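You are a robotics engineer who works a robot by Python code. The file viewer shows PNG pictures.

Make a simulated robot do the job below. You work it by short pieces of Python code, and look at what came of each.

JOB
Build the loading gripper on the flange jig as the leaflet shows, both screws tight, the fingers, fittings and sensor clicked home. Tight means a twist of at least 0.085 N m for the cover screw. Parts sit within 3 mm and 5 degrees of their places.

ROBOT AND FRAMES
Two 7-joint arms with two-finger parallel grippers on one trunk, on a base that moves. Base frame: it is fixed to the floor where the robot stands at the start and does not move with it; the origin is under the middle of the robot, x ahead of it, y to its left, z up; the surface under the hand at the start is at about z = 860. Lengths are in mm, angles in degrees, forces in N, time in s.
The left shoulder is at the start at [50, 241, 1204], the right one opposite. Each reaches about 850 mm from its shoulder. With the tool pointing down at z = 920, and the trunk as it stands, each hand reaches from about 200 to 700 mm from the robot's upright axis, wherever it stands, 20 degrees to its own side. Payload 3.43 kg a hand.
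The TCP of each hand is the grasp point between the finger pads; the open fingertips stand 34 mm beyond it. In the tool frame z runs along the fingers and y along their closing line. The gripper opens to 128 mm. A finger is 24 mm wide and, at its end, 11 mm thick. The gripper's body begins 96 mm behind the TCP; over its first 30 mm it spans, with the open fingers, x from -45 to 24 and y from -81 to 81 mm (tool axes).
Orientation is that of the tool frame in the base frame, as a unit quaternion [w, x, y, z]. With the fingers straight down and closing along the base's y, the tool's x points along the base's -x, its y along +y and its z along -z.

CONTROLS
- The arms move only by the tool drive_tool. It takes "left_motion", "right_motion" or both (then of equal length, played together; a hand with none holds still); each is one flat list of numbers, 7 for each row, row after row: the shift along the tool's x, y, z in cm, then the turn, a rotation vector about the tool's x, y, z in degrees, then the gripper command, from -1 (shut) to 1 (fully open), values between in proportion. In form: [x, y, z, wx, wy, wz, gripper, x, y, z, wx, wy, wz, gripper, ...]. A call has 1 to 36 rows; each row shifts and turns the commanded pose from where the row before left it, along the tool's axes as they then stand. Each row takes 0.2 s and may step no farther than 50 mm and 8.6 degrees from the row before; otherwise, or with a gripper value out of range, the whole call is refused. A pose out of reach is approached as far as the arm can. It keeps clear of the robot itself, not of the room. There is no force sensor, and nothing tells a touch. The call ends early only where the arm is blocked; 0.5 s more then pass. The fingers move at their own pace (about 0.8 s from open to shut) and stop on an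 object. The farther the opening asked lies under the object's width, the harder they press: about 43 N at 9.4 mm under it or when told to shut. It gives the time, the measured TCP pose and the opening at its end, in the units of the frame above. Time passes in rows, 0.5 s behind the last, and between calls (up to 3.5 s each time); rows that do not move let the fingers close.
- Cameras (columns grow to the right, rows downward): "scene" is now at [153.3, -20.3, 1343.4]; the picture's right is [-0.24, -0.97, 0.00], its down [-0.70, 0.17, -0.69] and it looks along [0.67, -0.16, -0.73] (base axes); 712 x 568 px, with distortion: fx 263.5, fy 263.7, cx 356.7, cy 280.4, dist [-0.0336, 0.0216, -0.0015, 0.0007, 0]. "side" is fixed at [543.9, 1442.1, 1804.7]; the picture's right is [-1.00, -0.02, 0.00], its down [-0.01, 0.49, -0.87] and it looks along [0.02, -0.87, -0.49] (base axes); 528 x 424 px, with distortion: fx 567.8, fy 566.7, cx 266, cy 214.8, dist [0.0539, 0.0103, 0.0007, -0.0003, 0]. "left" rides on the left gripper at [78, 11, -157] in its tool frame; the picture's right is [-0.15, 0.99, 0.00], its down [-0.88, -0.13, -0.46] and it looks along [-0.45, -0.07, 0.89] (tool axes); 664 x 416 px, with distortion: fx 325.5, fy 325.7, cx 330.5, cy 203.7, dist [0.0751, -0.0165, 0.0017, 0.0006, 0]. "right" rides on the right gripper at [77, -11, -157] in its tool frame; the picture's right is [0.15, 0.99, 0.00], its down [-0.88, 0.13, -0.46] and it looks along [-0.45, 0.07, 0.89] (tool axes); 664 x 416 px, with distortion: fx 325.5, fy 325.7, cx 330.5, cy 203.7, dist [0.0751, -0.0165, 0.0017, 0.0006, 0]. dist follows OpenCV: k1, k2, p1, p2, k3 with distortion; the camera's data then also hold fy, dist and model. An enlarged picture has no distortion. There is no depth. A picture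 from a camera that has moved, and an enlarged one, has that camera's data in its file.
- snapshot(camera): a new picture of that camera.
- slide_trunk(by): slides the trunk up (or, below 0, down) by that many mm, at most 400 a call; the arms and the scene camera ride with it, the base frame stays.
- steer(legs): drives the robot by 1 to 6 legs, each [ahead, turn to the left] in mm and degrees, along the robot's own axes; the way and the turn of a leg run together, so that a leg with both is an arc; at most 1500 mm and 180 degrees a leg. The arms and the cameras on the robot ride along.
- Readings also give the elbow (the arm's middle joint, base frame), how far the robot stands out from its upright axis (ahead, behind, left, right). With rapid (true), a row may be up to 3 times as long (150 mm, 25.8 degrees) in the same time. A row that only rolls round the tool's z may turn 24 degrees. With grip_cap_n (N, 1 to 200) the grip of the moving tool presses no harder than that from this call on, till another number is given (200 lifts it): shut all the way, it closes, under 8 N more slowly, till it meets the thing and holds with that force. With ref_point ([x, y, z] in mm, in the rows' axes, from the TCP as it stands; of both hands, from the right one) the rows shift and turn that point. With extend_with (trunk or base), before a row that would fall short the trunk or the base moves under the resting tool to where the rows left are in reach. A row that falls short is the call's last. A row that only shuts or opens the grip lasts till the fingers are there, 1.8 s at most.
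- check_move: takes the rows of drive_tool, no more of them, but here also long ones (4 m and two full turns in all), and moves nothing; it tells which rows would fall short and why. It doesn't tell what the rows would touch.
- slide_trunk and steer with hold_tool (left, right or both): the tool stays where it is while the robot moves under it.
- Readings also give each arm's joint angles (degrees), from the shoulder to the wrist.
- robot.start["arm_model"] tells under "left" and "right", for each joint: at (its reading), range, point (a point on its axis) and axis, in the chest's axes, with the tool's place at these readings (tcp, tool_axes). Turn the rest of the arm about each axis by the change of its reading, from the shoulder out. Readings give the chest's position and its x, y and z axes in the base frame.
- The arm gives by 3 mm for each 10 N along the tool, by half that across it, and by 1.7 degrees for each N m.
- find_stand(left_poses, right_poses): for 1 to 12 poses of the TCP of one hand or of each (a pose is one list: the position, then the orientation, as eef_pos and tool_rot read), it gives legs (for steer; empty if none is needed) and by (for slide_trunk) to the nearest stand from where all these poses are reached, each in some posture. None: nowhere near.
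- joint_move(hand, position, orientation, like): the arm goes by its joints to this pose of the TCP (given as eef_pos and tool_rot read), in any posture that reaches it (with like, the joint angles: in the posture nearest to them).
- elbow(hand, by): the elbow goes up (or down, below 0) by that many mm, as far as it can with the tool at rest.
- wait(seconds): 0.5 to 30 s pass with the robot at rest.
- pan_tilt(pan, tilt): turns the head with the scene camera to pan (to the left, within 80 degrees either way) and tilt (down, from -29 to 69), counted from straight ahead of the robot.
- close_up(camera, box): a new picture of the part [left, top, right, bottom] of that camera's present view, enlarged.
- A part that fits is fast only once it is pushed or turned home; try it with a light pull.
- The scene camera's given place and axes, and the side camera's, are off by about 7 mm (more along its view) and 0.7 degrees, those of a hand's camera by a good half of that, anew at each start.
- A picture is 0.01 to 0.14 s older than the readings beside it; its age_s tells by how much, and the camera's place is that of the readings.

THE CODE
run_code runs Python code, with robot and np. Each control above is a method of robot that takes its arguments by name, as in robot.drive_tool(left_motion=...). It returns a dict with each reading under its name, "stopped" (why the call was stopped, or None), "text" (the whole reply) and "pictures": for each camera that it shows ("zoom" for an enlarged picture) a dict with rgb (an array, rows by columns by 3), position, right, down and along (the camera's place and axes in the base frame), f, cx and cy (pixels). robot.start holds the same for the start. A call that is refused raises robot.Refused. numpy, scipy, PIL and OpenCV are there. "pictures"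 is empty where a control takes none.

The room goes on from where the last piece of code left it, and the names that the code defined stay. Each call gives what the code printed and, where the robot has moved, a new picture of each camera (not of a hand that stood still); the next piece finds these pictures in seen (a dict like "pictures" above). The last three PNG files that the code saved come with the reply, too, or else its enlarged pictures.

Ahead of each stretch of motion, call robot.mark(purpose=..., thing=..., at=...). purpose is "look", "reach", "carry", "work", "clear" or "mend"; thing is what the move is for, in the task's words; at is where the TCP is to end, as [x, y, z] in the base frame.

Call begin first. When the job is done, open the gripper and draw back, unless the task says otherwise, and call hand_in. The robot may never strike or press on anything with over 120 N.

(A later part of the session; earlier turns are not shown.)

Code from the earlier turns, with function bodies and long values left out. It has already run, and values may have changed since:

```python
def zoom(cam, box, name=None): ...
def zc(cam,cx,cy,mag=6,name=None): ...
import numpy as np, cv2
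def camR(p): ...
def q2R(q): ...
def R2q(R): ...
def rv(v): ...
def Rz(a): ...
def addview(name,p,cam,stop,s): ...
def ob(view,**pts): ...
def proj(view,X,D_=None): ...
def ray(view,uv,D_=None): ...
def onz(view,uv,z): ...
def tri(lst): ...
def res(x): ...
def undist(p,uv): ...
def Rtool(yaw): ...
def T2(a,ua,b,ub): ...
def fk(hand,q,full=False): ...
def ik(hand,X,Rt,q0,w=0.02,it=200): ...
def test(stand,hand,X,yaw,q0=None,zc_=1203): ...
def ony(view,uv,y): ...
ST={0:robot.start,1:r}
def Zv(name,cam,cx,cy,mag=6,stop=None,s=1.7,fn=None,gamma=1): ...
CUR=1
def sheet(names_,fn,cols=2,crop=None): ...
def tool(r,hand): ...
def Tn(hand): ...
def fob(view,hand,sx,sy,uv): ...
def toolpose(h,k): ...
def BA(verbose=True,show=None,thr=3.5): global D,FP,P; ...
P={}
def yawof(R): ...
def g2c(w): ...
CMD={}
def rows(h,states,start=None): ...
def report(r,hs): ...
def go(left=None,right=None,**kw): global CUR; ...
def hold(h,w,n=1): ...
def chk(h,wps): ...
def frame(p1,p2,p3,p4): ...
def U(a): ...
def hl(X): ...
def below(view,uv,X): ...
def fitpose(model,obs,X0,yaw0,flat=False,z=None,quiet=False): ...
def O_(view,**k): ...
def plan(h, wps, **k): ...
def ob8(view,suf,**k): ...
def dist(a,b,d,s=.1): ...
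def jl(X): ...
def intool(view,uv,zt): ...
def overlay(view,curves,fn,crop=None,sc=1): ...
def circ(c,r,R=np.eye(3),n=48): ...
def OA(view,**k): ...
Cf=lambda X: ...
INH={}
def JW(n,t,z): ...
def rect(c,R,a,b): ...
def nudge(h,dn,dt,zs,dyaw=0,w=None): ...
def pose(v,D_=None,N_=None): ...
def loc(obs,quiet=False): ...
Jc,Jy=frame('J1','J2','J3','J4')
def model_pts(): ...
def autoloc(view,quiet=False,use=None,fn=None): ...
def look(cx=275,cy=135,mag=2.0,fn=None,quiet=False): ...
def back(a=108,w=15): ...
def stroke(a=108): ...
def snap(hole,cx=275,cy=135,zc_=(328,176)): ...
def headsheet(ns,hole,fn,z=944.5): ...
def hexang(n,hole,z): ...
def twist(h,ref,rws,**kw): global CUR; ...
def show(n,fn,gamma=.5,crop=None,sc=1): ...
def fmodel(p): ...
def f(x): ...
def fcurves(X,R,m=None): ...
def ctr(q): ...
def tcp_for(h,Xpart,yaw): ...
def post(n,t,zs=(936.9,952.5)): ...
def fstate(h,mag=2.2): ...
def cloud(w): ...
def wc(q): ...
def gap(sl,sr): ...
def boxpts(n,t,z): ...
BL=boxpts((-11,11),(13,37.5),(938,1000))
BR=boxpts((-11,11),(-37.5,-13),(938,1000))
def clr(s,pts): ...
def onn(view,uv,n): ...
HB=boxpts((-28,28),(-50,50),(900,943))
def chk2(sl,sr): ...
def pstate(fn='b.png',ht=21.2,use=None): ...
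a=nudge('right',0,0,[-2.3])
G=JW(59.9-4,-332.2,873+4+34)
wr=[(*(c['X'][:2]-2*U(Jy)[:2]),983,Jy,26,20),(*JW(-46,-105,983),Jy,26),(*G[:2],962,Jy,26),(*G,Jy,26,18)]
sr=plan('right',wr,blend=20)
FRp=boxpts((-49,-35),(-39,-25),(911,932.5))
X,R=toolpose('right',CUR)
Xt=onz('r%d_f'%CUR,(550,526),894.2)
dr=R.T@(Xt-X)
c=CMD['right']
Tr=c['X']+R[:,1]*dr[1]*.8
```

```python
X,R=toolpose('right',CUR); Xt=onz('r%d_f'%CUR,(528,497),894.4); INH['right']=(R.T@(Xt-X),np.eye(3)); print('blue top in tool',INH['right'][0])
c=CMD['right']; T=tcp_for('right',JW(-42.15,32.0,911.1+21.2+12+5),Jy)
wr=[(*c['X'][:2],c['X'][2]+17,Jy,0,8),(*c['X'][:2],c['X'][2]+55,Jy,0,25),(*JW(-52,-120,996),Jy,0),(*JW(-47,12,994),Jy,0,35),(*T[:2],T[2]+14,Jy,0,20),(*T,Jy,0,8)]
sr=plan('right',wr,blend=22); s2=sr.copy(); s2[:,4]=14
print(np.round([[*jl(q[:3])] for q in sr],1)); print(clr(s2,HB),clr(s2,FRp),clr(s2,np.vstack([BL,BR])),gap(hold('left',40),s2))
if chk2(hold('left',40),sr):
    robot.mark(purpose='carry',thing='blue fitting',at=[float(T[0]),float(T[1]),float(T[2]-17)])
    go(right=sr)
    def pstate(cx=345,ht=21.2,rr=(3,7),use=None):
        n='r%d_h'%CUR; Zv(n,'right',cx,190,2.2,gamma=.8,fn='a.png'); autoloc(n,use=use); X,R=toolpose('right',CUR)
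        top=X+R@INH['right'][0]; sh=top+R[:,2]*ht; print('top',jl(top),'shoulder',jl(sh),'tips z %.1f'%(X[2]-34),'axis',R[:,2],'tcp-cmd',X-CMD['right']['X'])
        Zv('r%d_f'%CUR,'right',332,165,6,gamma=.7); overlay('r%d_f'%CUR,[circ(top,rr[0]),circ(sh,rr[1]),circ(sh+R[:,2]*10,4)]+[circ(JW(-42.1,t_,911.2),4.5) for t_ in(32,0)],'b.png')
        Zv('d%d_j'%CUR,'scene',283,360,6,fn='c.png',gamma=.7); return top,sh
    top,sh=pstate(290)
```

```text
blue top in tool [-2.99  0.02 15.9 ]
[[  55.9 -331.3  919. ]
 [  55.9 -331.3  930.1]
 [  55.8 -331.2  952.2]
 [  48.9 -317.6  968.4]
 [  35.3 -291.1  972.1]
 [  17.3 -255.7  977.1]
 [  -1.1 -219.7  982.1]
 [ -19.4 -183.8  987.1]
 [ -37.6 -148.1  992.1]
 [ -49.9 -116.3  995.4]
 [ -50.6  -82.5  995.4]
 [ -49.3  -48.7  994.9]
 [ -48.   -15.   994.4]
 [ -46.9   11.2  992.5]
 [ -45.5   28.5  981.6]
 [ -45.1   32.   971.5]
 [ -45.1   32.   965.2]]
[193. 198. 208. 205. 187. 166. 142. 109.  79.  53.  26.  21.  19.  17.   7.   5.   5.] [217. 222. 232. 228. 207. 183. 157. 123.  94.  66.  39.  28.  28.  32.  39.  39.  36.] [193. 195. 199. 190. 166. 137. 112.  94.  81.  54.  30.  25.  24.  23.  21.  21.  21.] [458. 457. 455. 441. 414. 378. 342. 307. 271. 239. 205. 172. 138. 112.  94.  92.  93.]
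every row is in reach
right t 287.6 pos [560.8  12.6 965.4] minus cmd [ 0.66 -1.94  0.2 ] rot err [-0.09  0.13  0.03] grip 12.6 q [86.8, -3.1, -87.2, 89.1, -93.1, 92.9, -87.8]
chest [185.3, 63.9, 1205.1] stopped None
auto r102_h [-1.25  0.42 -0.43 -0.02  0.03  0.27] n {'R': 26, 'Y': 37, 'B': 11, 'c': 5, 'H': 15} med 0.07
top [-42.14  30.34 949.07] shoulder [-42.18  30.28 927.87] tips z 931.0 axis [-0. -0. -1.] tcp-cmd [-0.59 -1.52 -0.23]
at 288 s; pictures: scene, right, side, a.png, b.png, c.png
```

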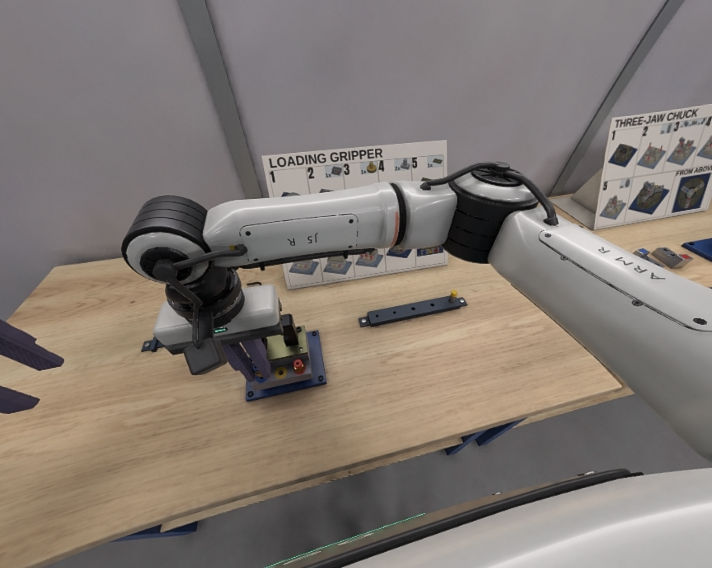

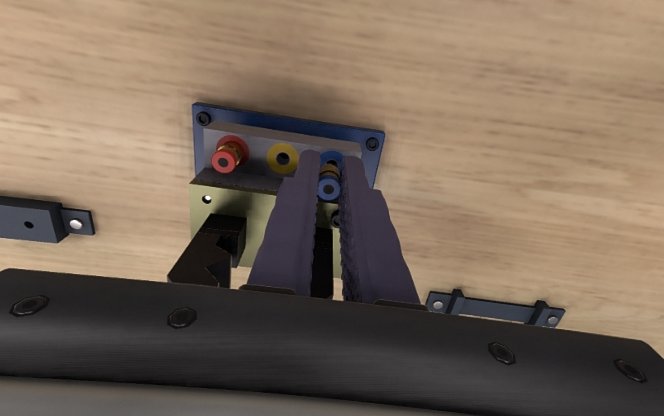

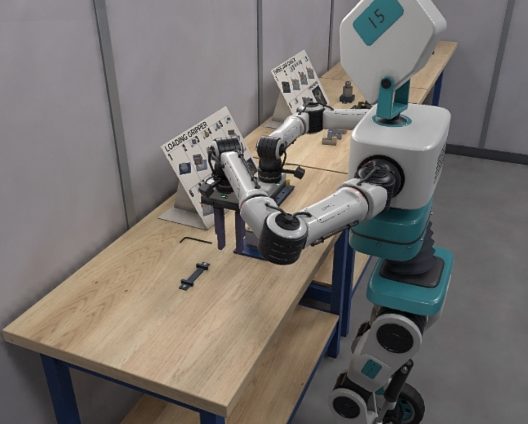

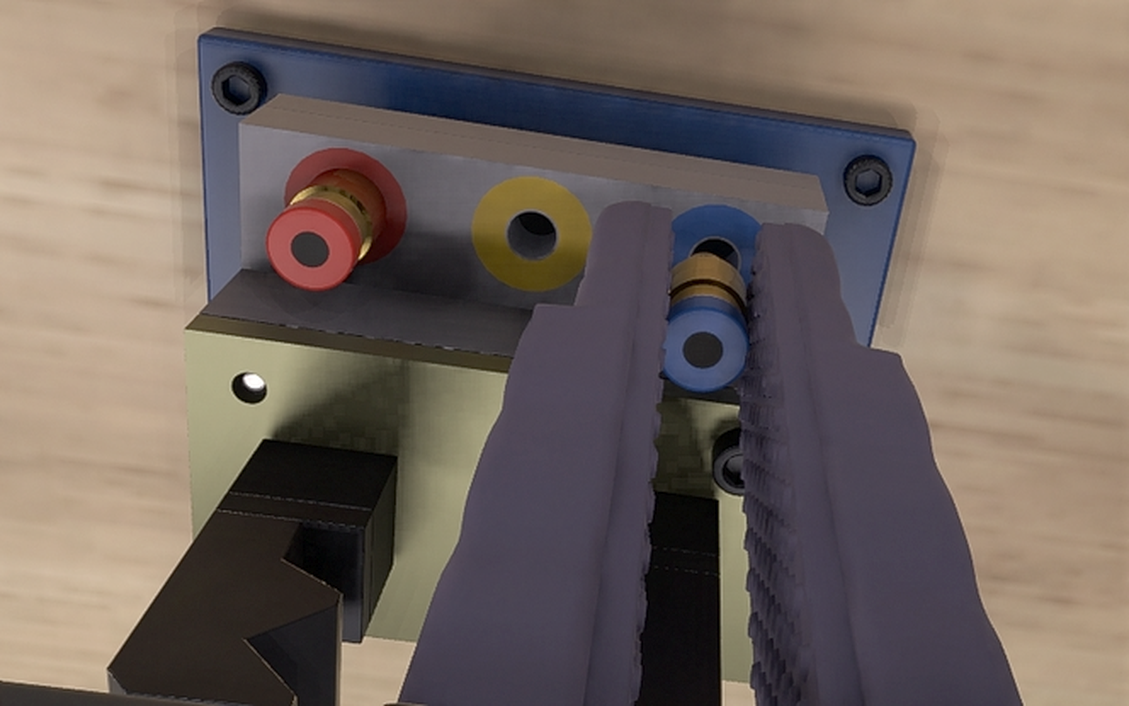

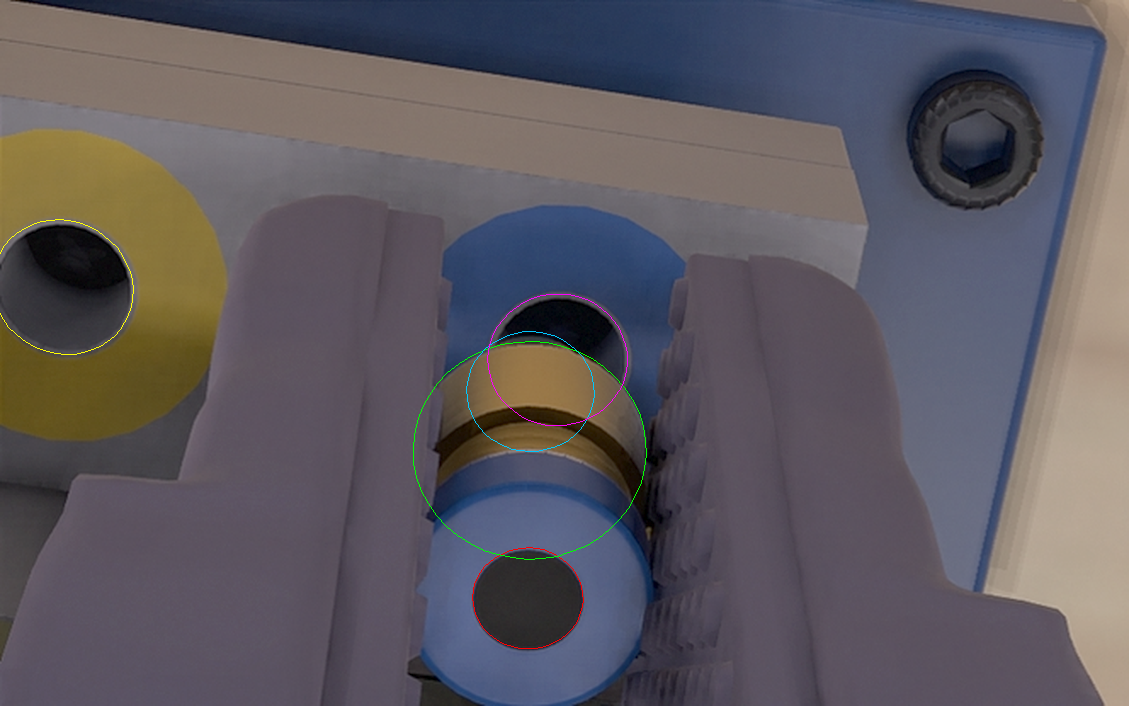

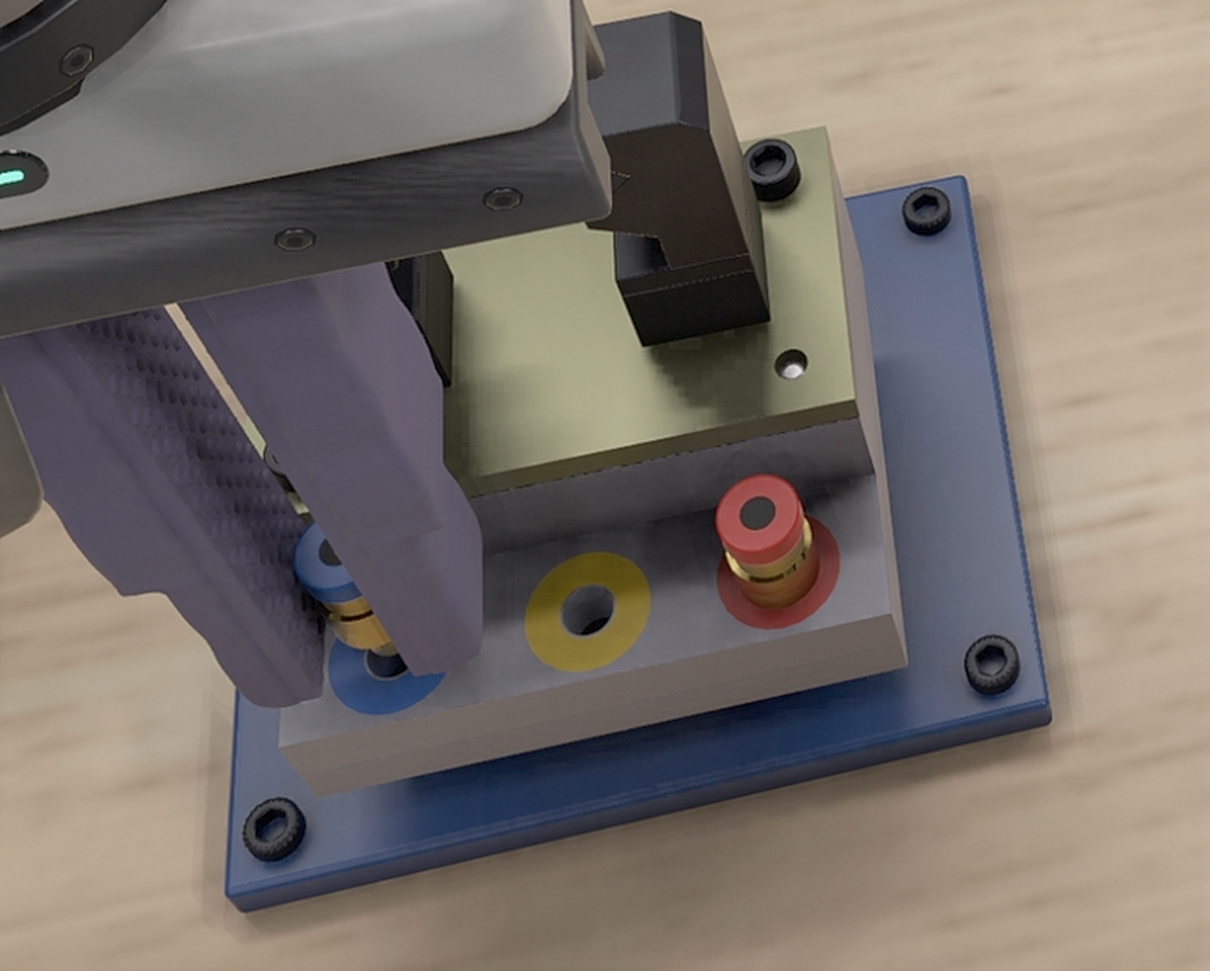

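```python
go(right=nudge('right',.1,1.7,[-.5,-2,-4,-6,-8,-10]))
top,sh=pstate(290)
```

```text
right t 288.9 pos [559.6  16.  958.3] minus cmd [-1.28 -0.07  3.1 ] rot err [ 0.11 -0.02 -0.08] grip 12.6 q [86.2, -3.5, -87.9, 88.6, -93.8, 92.2, -87.9]
chest [184.9, 63.9, 1205.2] stopped None
auto r103_h [ 0.49 -0.79 -0.66  0.01  0.11  0.45] n {'R': 28, 'Y': 40, 'B': 11, 'c': 11, 'H': 16} med 0.09
top [-42.49  32.64 941.74] shoulder [-42.53  32.67 920.54] tips z 923.6 axis [-0.  0. -1.] tcp-cmd [-0.79 -0.86  2.45]
at 289 s; pictures: scene, right, side, a.png, b.png, c.png
```

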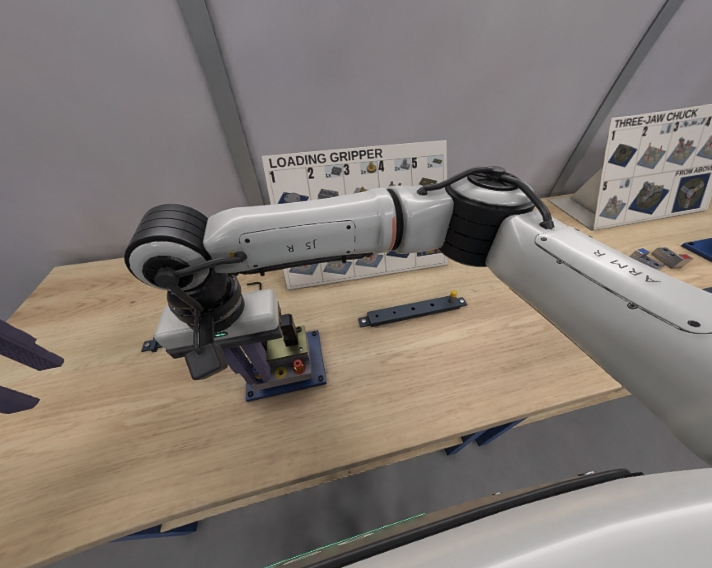

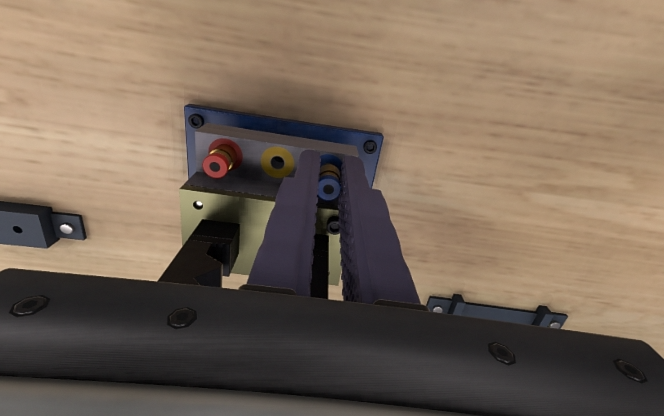

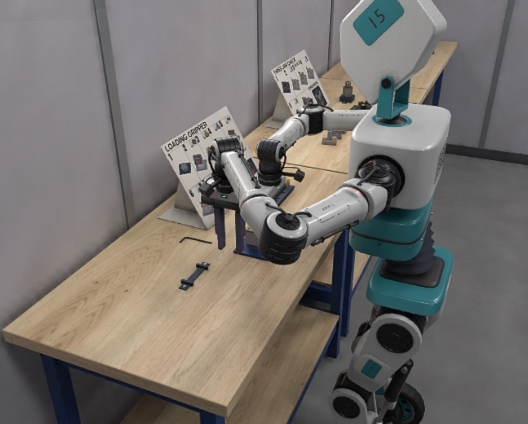

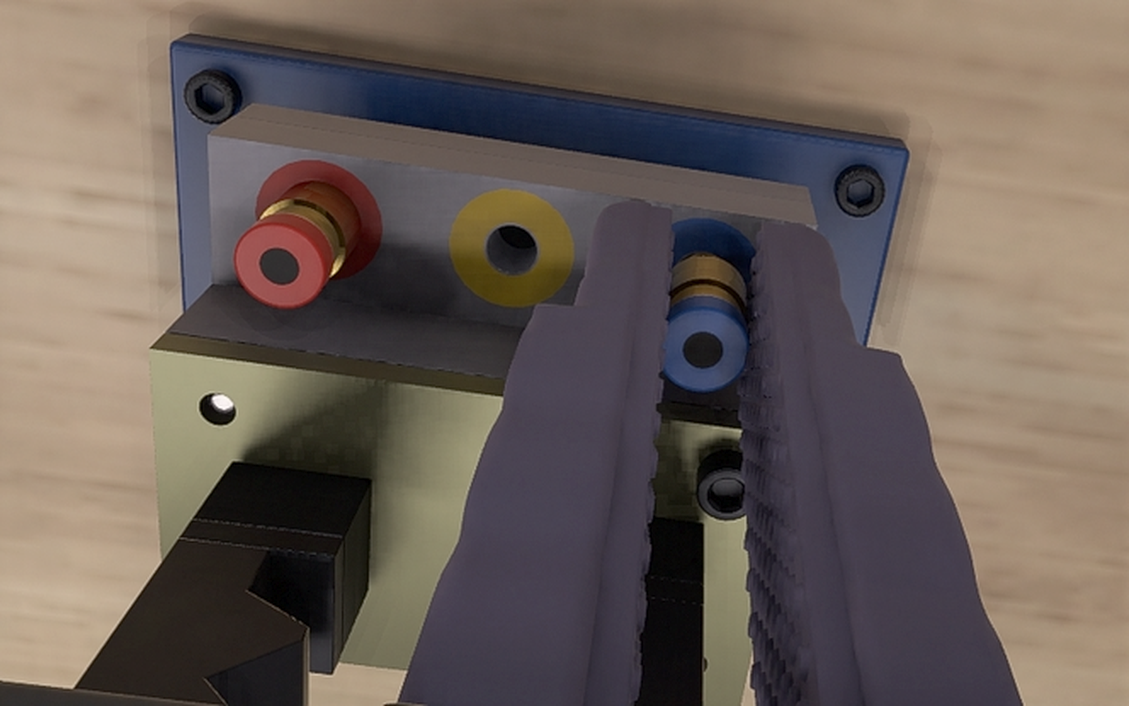

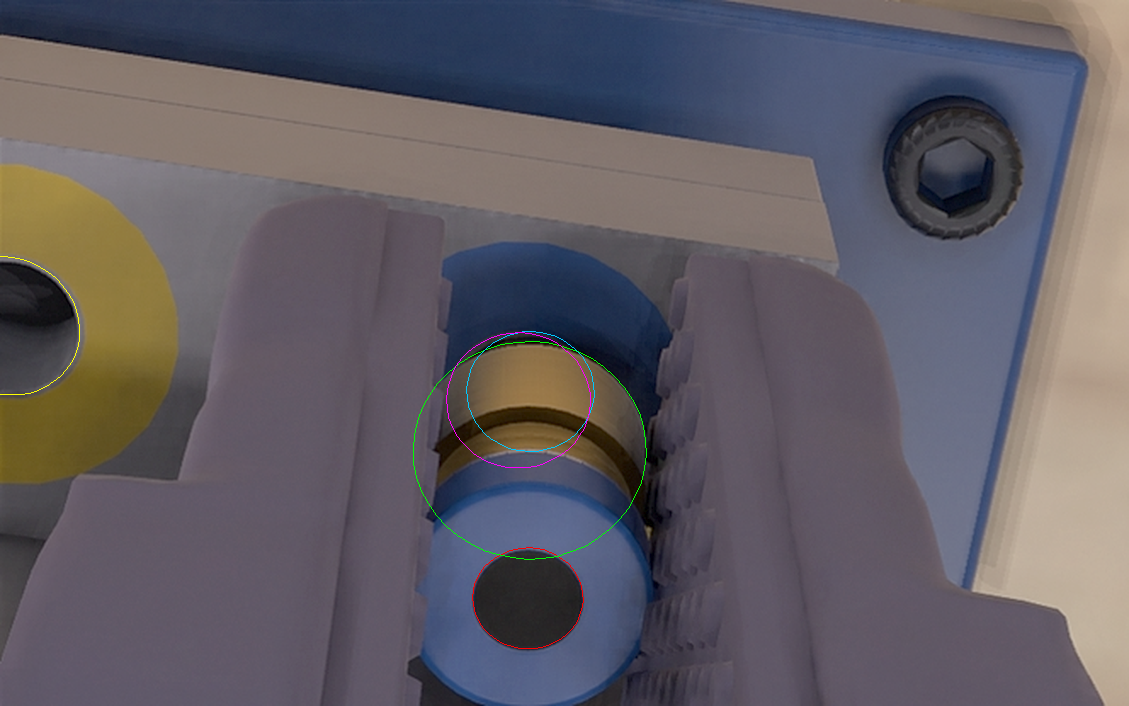

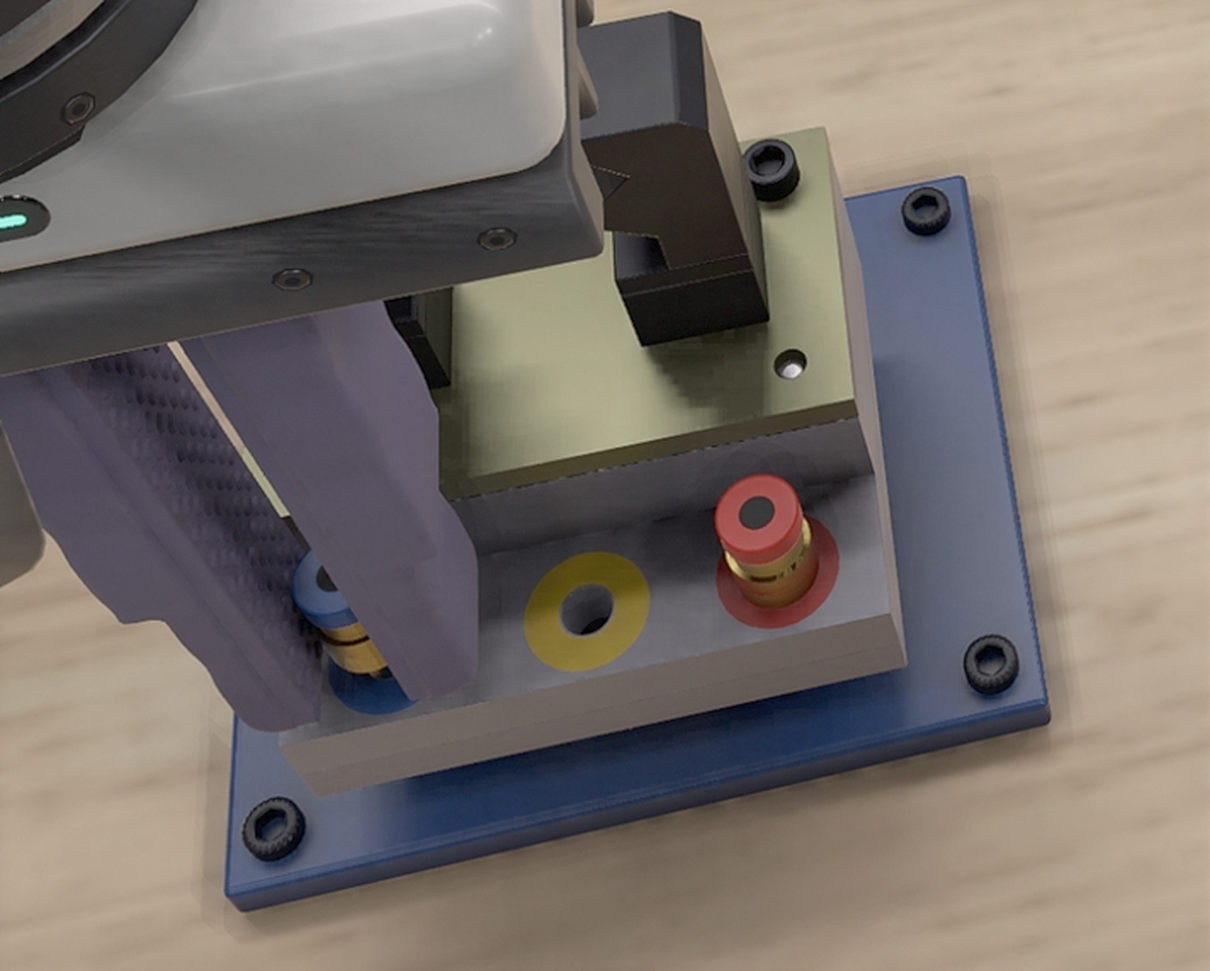

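```python
a=nudge('right',.2,-.3,[1.8])+nudge('right',.45,-.8,[1.8,1.0,-.5])
go(right=a)
top,sh=pstate(290)
```

```text
right t 290.0 pos [561.5  15.9 955.5] minus cmd [0.51 0.74 0.8 ] rot err [-0.07  0.25 -0.08] grip 12.6 q [85.9, -3.7, -88.2, 88.3, -94.0, 92.1, -88.0]
chest [185.2, 63.7, 1205.1] stopped None
auto r104_h [-0.76 -0.94 -1.08  0.03  0.14  0.35] n {'R': 27, 'Y': 39, 'B': 10, 'c': 10, 'H': 17} med 0.08
top [-41.86  32.59 938.51] shoulder [-41.98  32.52 917.31] tips z 920.4 axis [-0.01 -0.   -1.  ] tcp-cmd [-0.25 -0.19 -0.27]
at 290 s; pictures: scene, right, side, a.png, b.png, c.png
```

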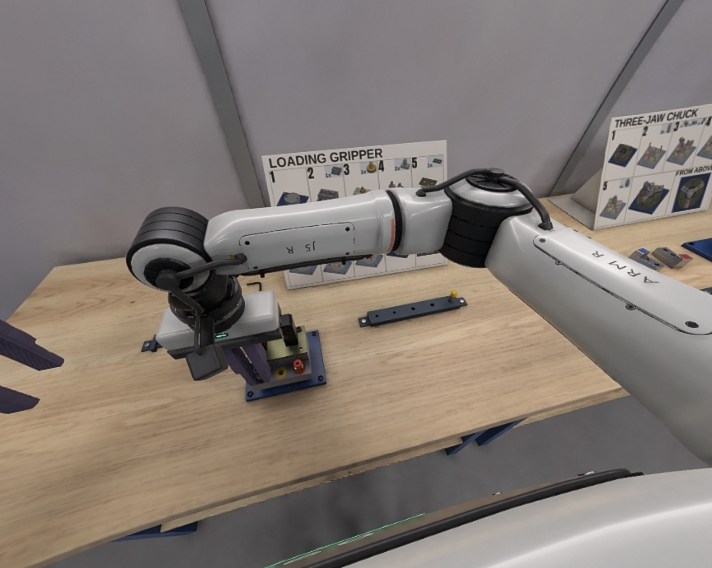

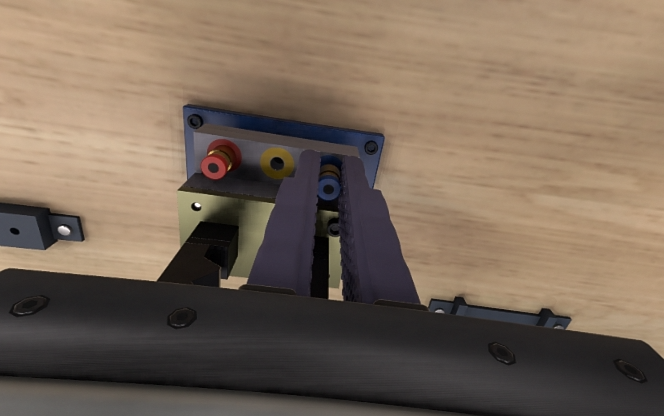

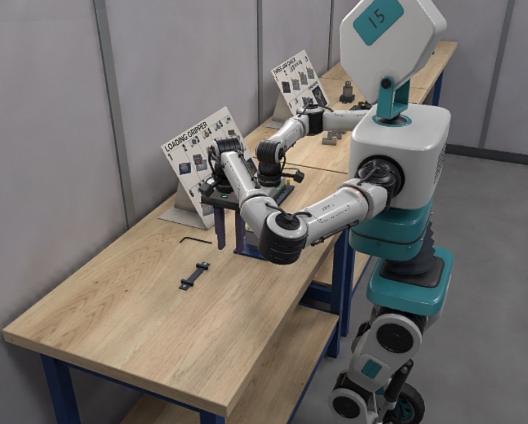

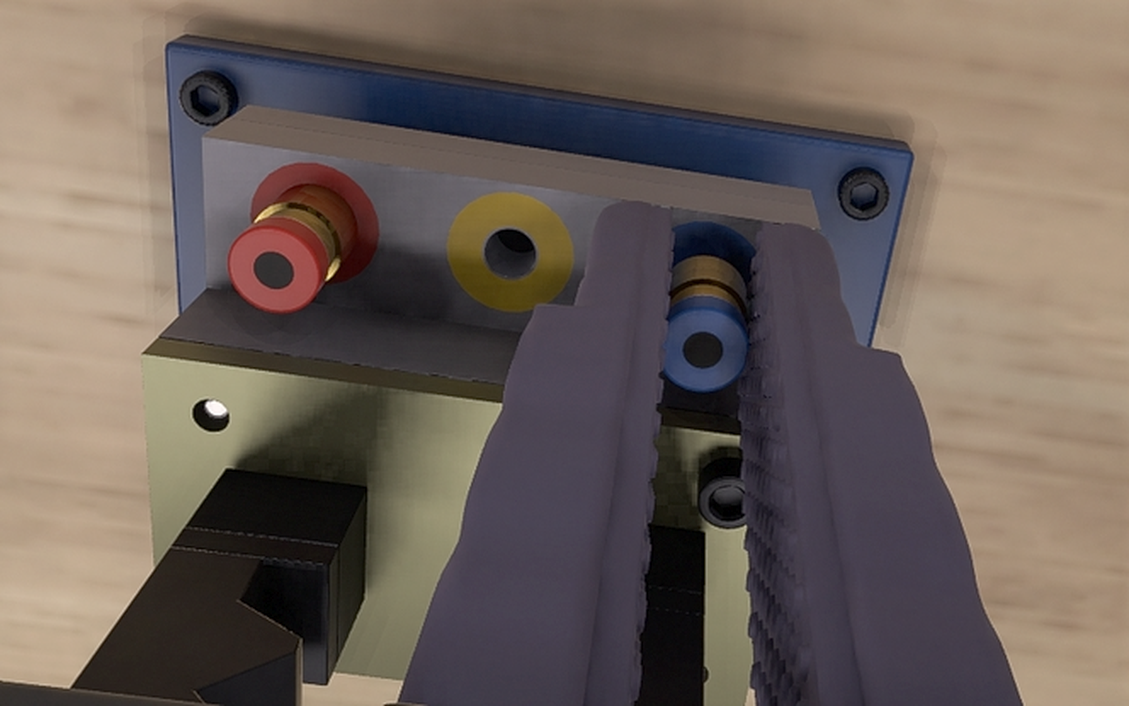

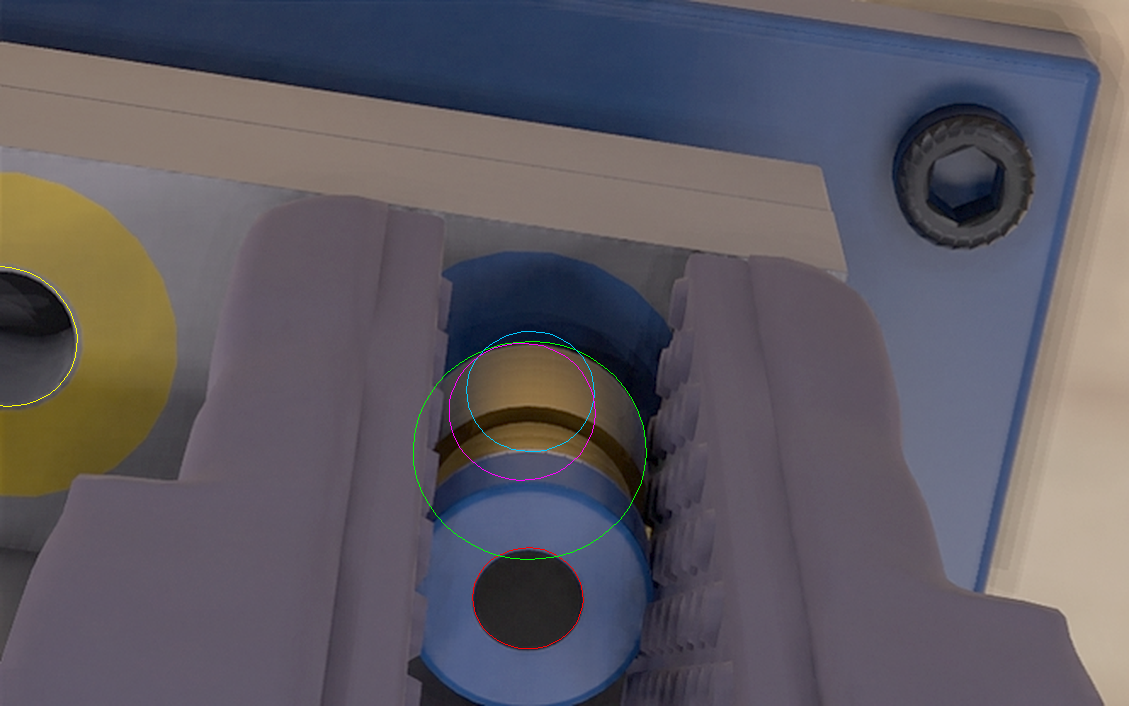

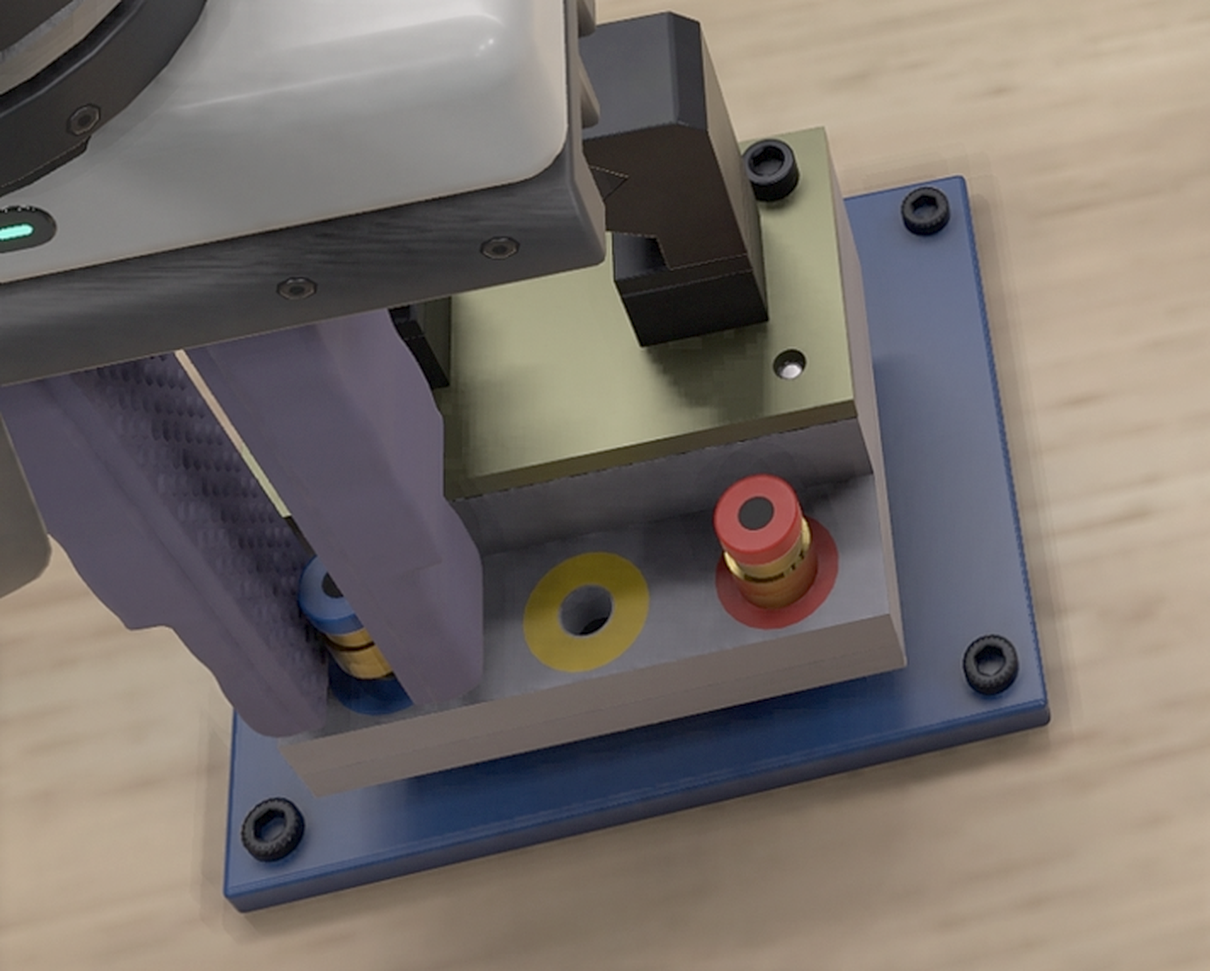

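```python
robot.mark(purpose='work',thing='blue fitting',at=[float(CMD['right']['X'][0]),float(CMD['right']['X'][1]),float(CMD['right']['X'][2]-6)])
go(right=nudge('right',0,-.3,[-2.5,-5,-7.5,-9.7,-11.8]))
top,sh=pstate(290)
```

```text
right t 291.2 pos [561.8  14.6 947.5] minus cmd [ 0.92 -0.28  4.6 ] rot err [ 0.    0.   -0.08] grip 12.6 q [85.3, -3.4, -88.9, 88.4, -94.7, 91.3, -88.1]
chest [184.1, 65.8, 1204.2] stopped None
auto r105_h [-1.47 -0.04 -0.   -0.03  0.02  0.47] n {'R': 28, 'Y': 36, 'B': 3, 'c': 7, 'H': 13} med 0.09
top [-41.99  32.1  931.6 ] shoulder [-41.99  32.09 910.4 ] tips z 913.5 axis [-0. -0. -1.] tcp-cmd [-0.55 -0.32  4.6 ]
at 291 s; pictures: scene, right, side, a.png, b.png, c.png
```

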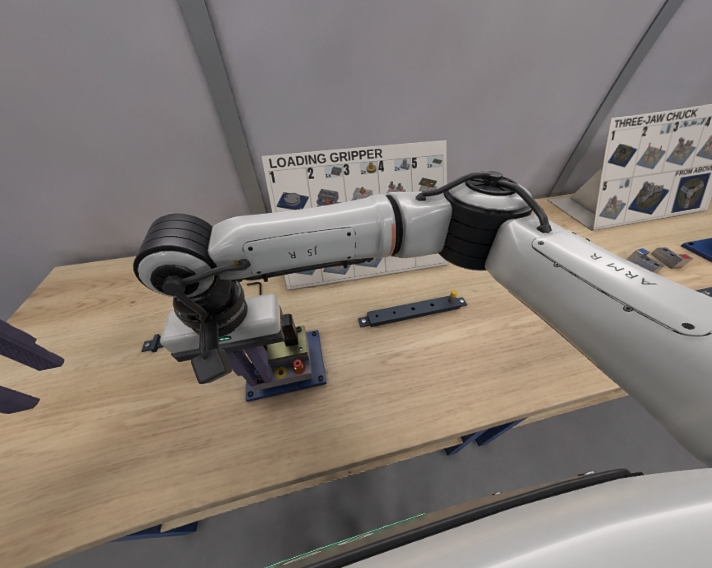

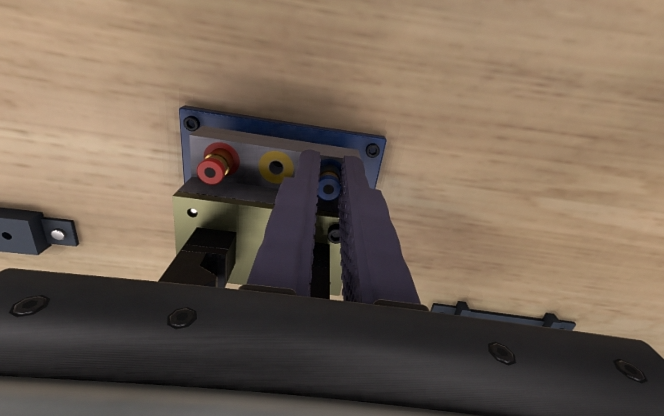

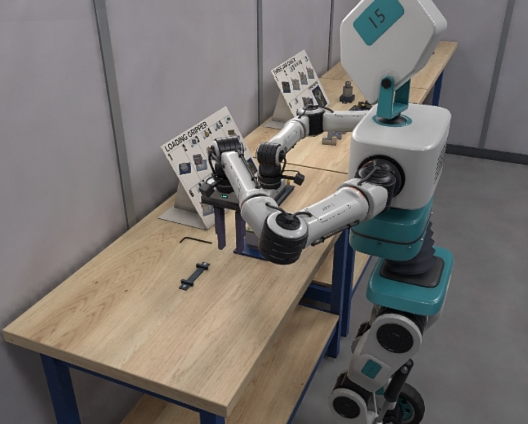

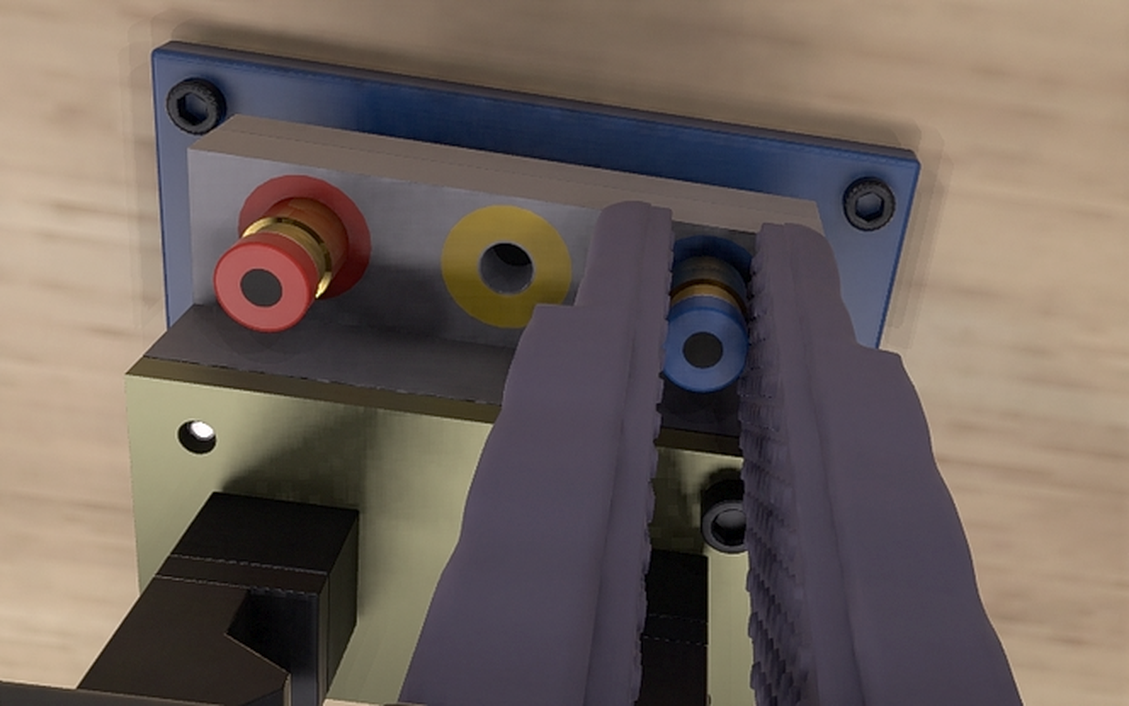

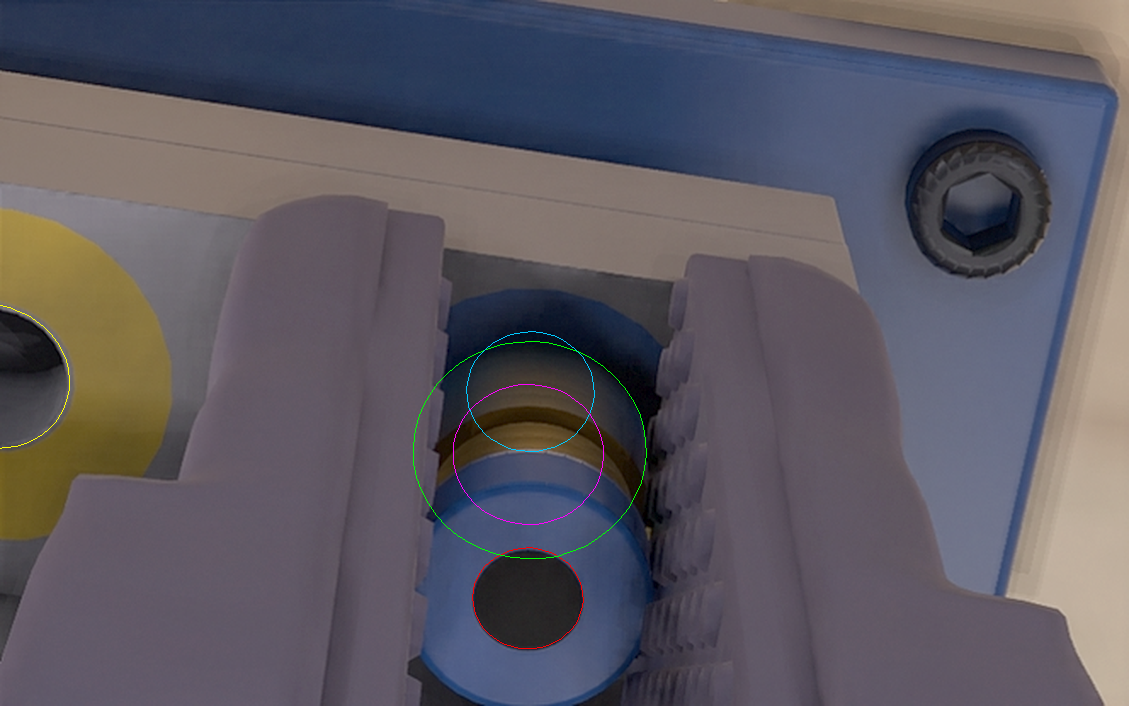

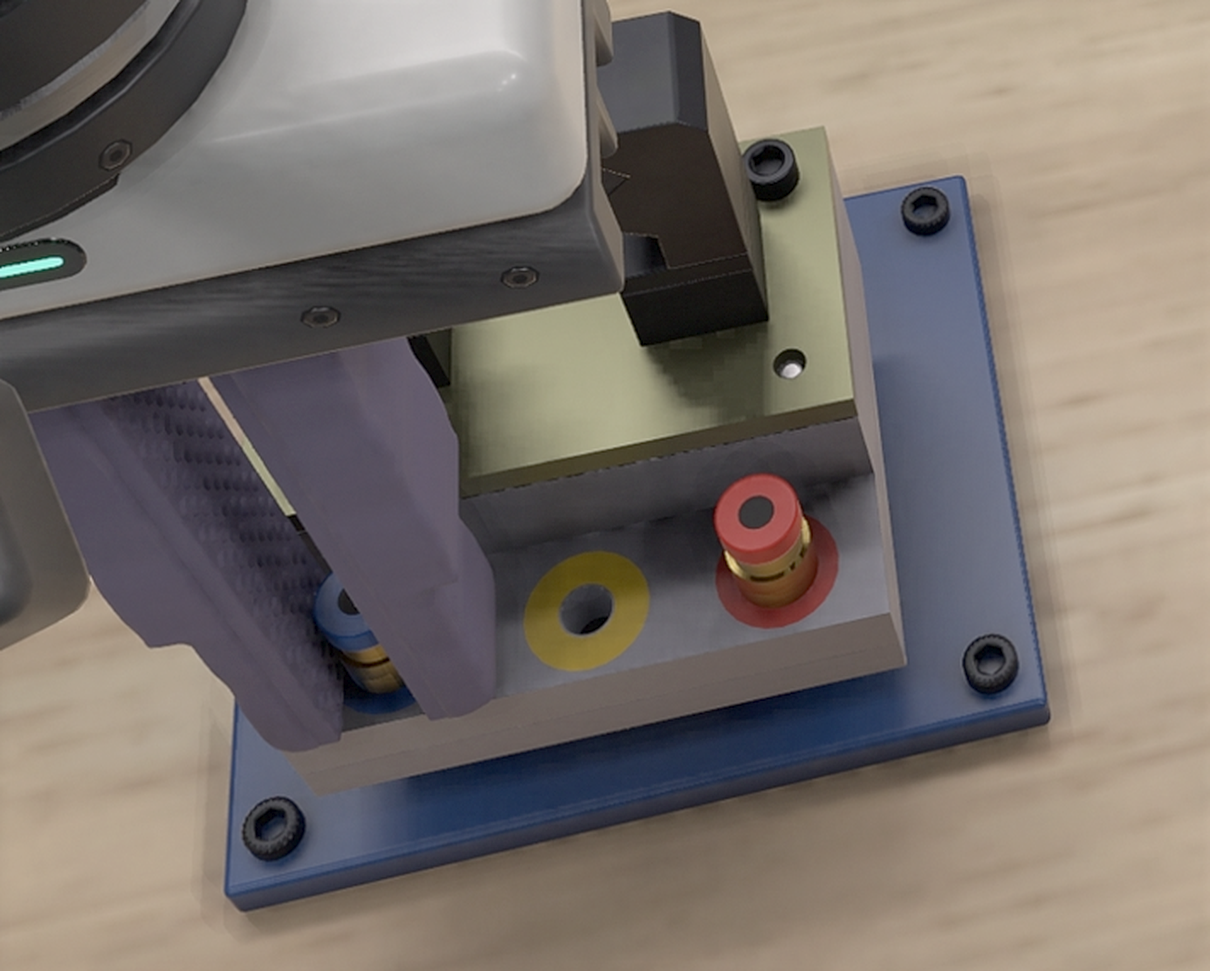

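```python
go(right=nudge('right',0,0,[3,5.8,7.6]))
top,sh=pstate(290)
```

```text
right t 292.0 pos [561.9  14.6 947.6] minus cmd [ 1.02 -0.28 -2.9 ] rot err [ 0.04  0.22 -0.08] grip 12.6 q [85.4, -3.4, -88.8, 88.6, -94.5, 91.4, -88.0]
chest [183.3, 65.6, 1204.5] stopped None
auto r106_h [-1.45 -0.07 -0.1  -0.04  0.01  0.46] n {'R': 27, 'Y': 35, 'B': 2, 'c': 7, 'H': 13} med 0.08
top [-41.92  32.11 931.6 ] shoulder [-42.01  32.07 910.4 ] tips z 913.5 axis [-0.  0. -1.] tcp-cmd [-0.43 -0.35 -2.99]
at 292 s; pictures: scene, side, a.png, b.png, c.png
```

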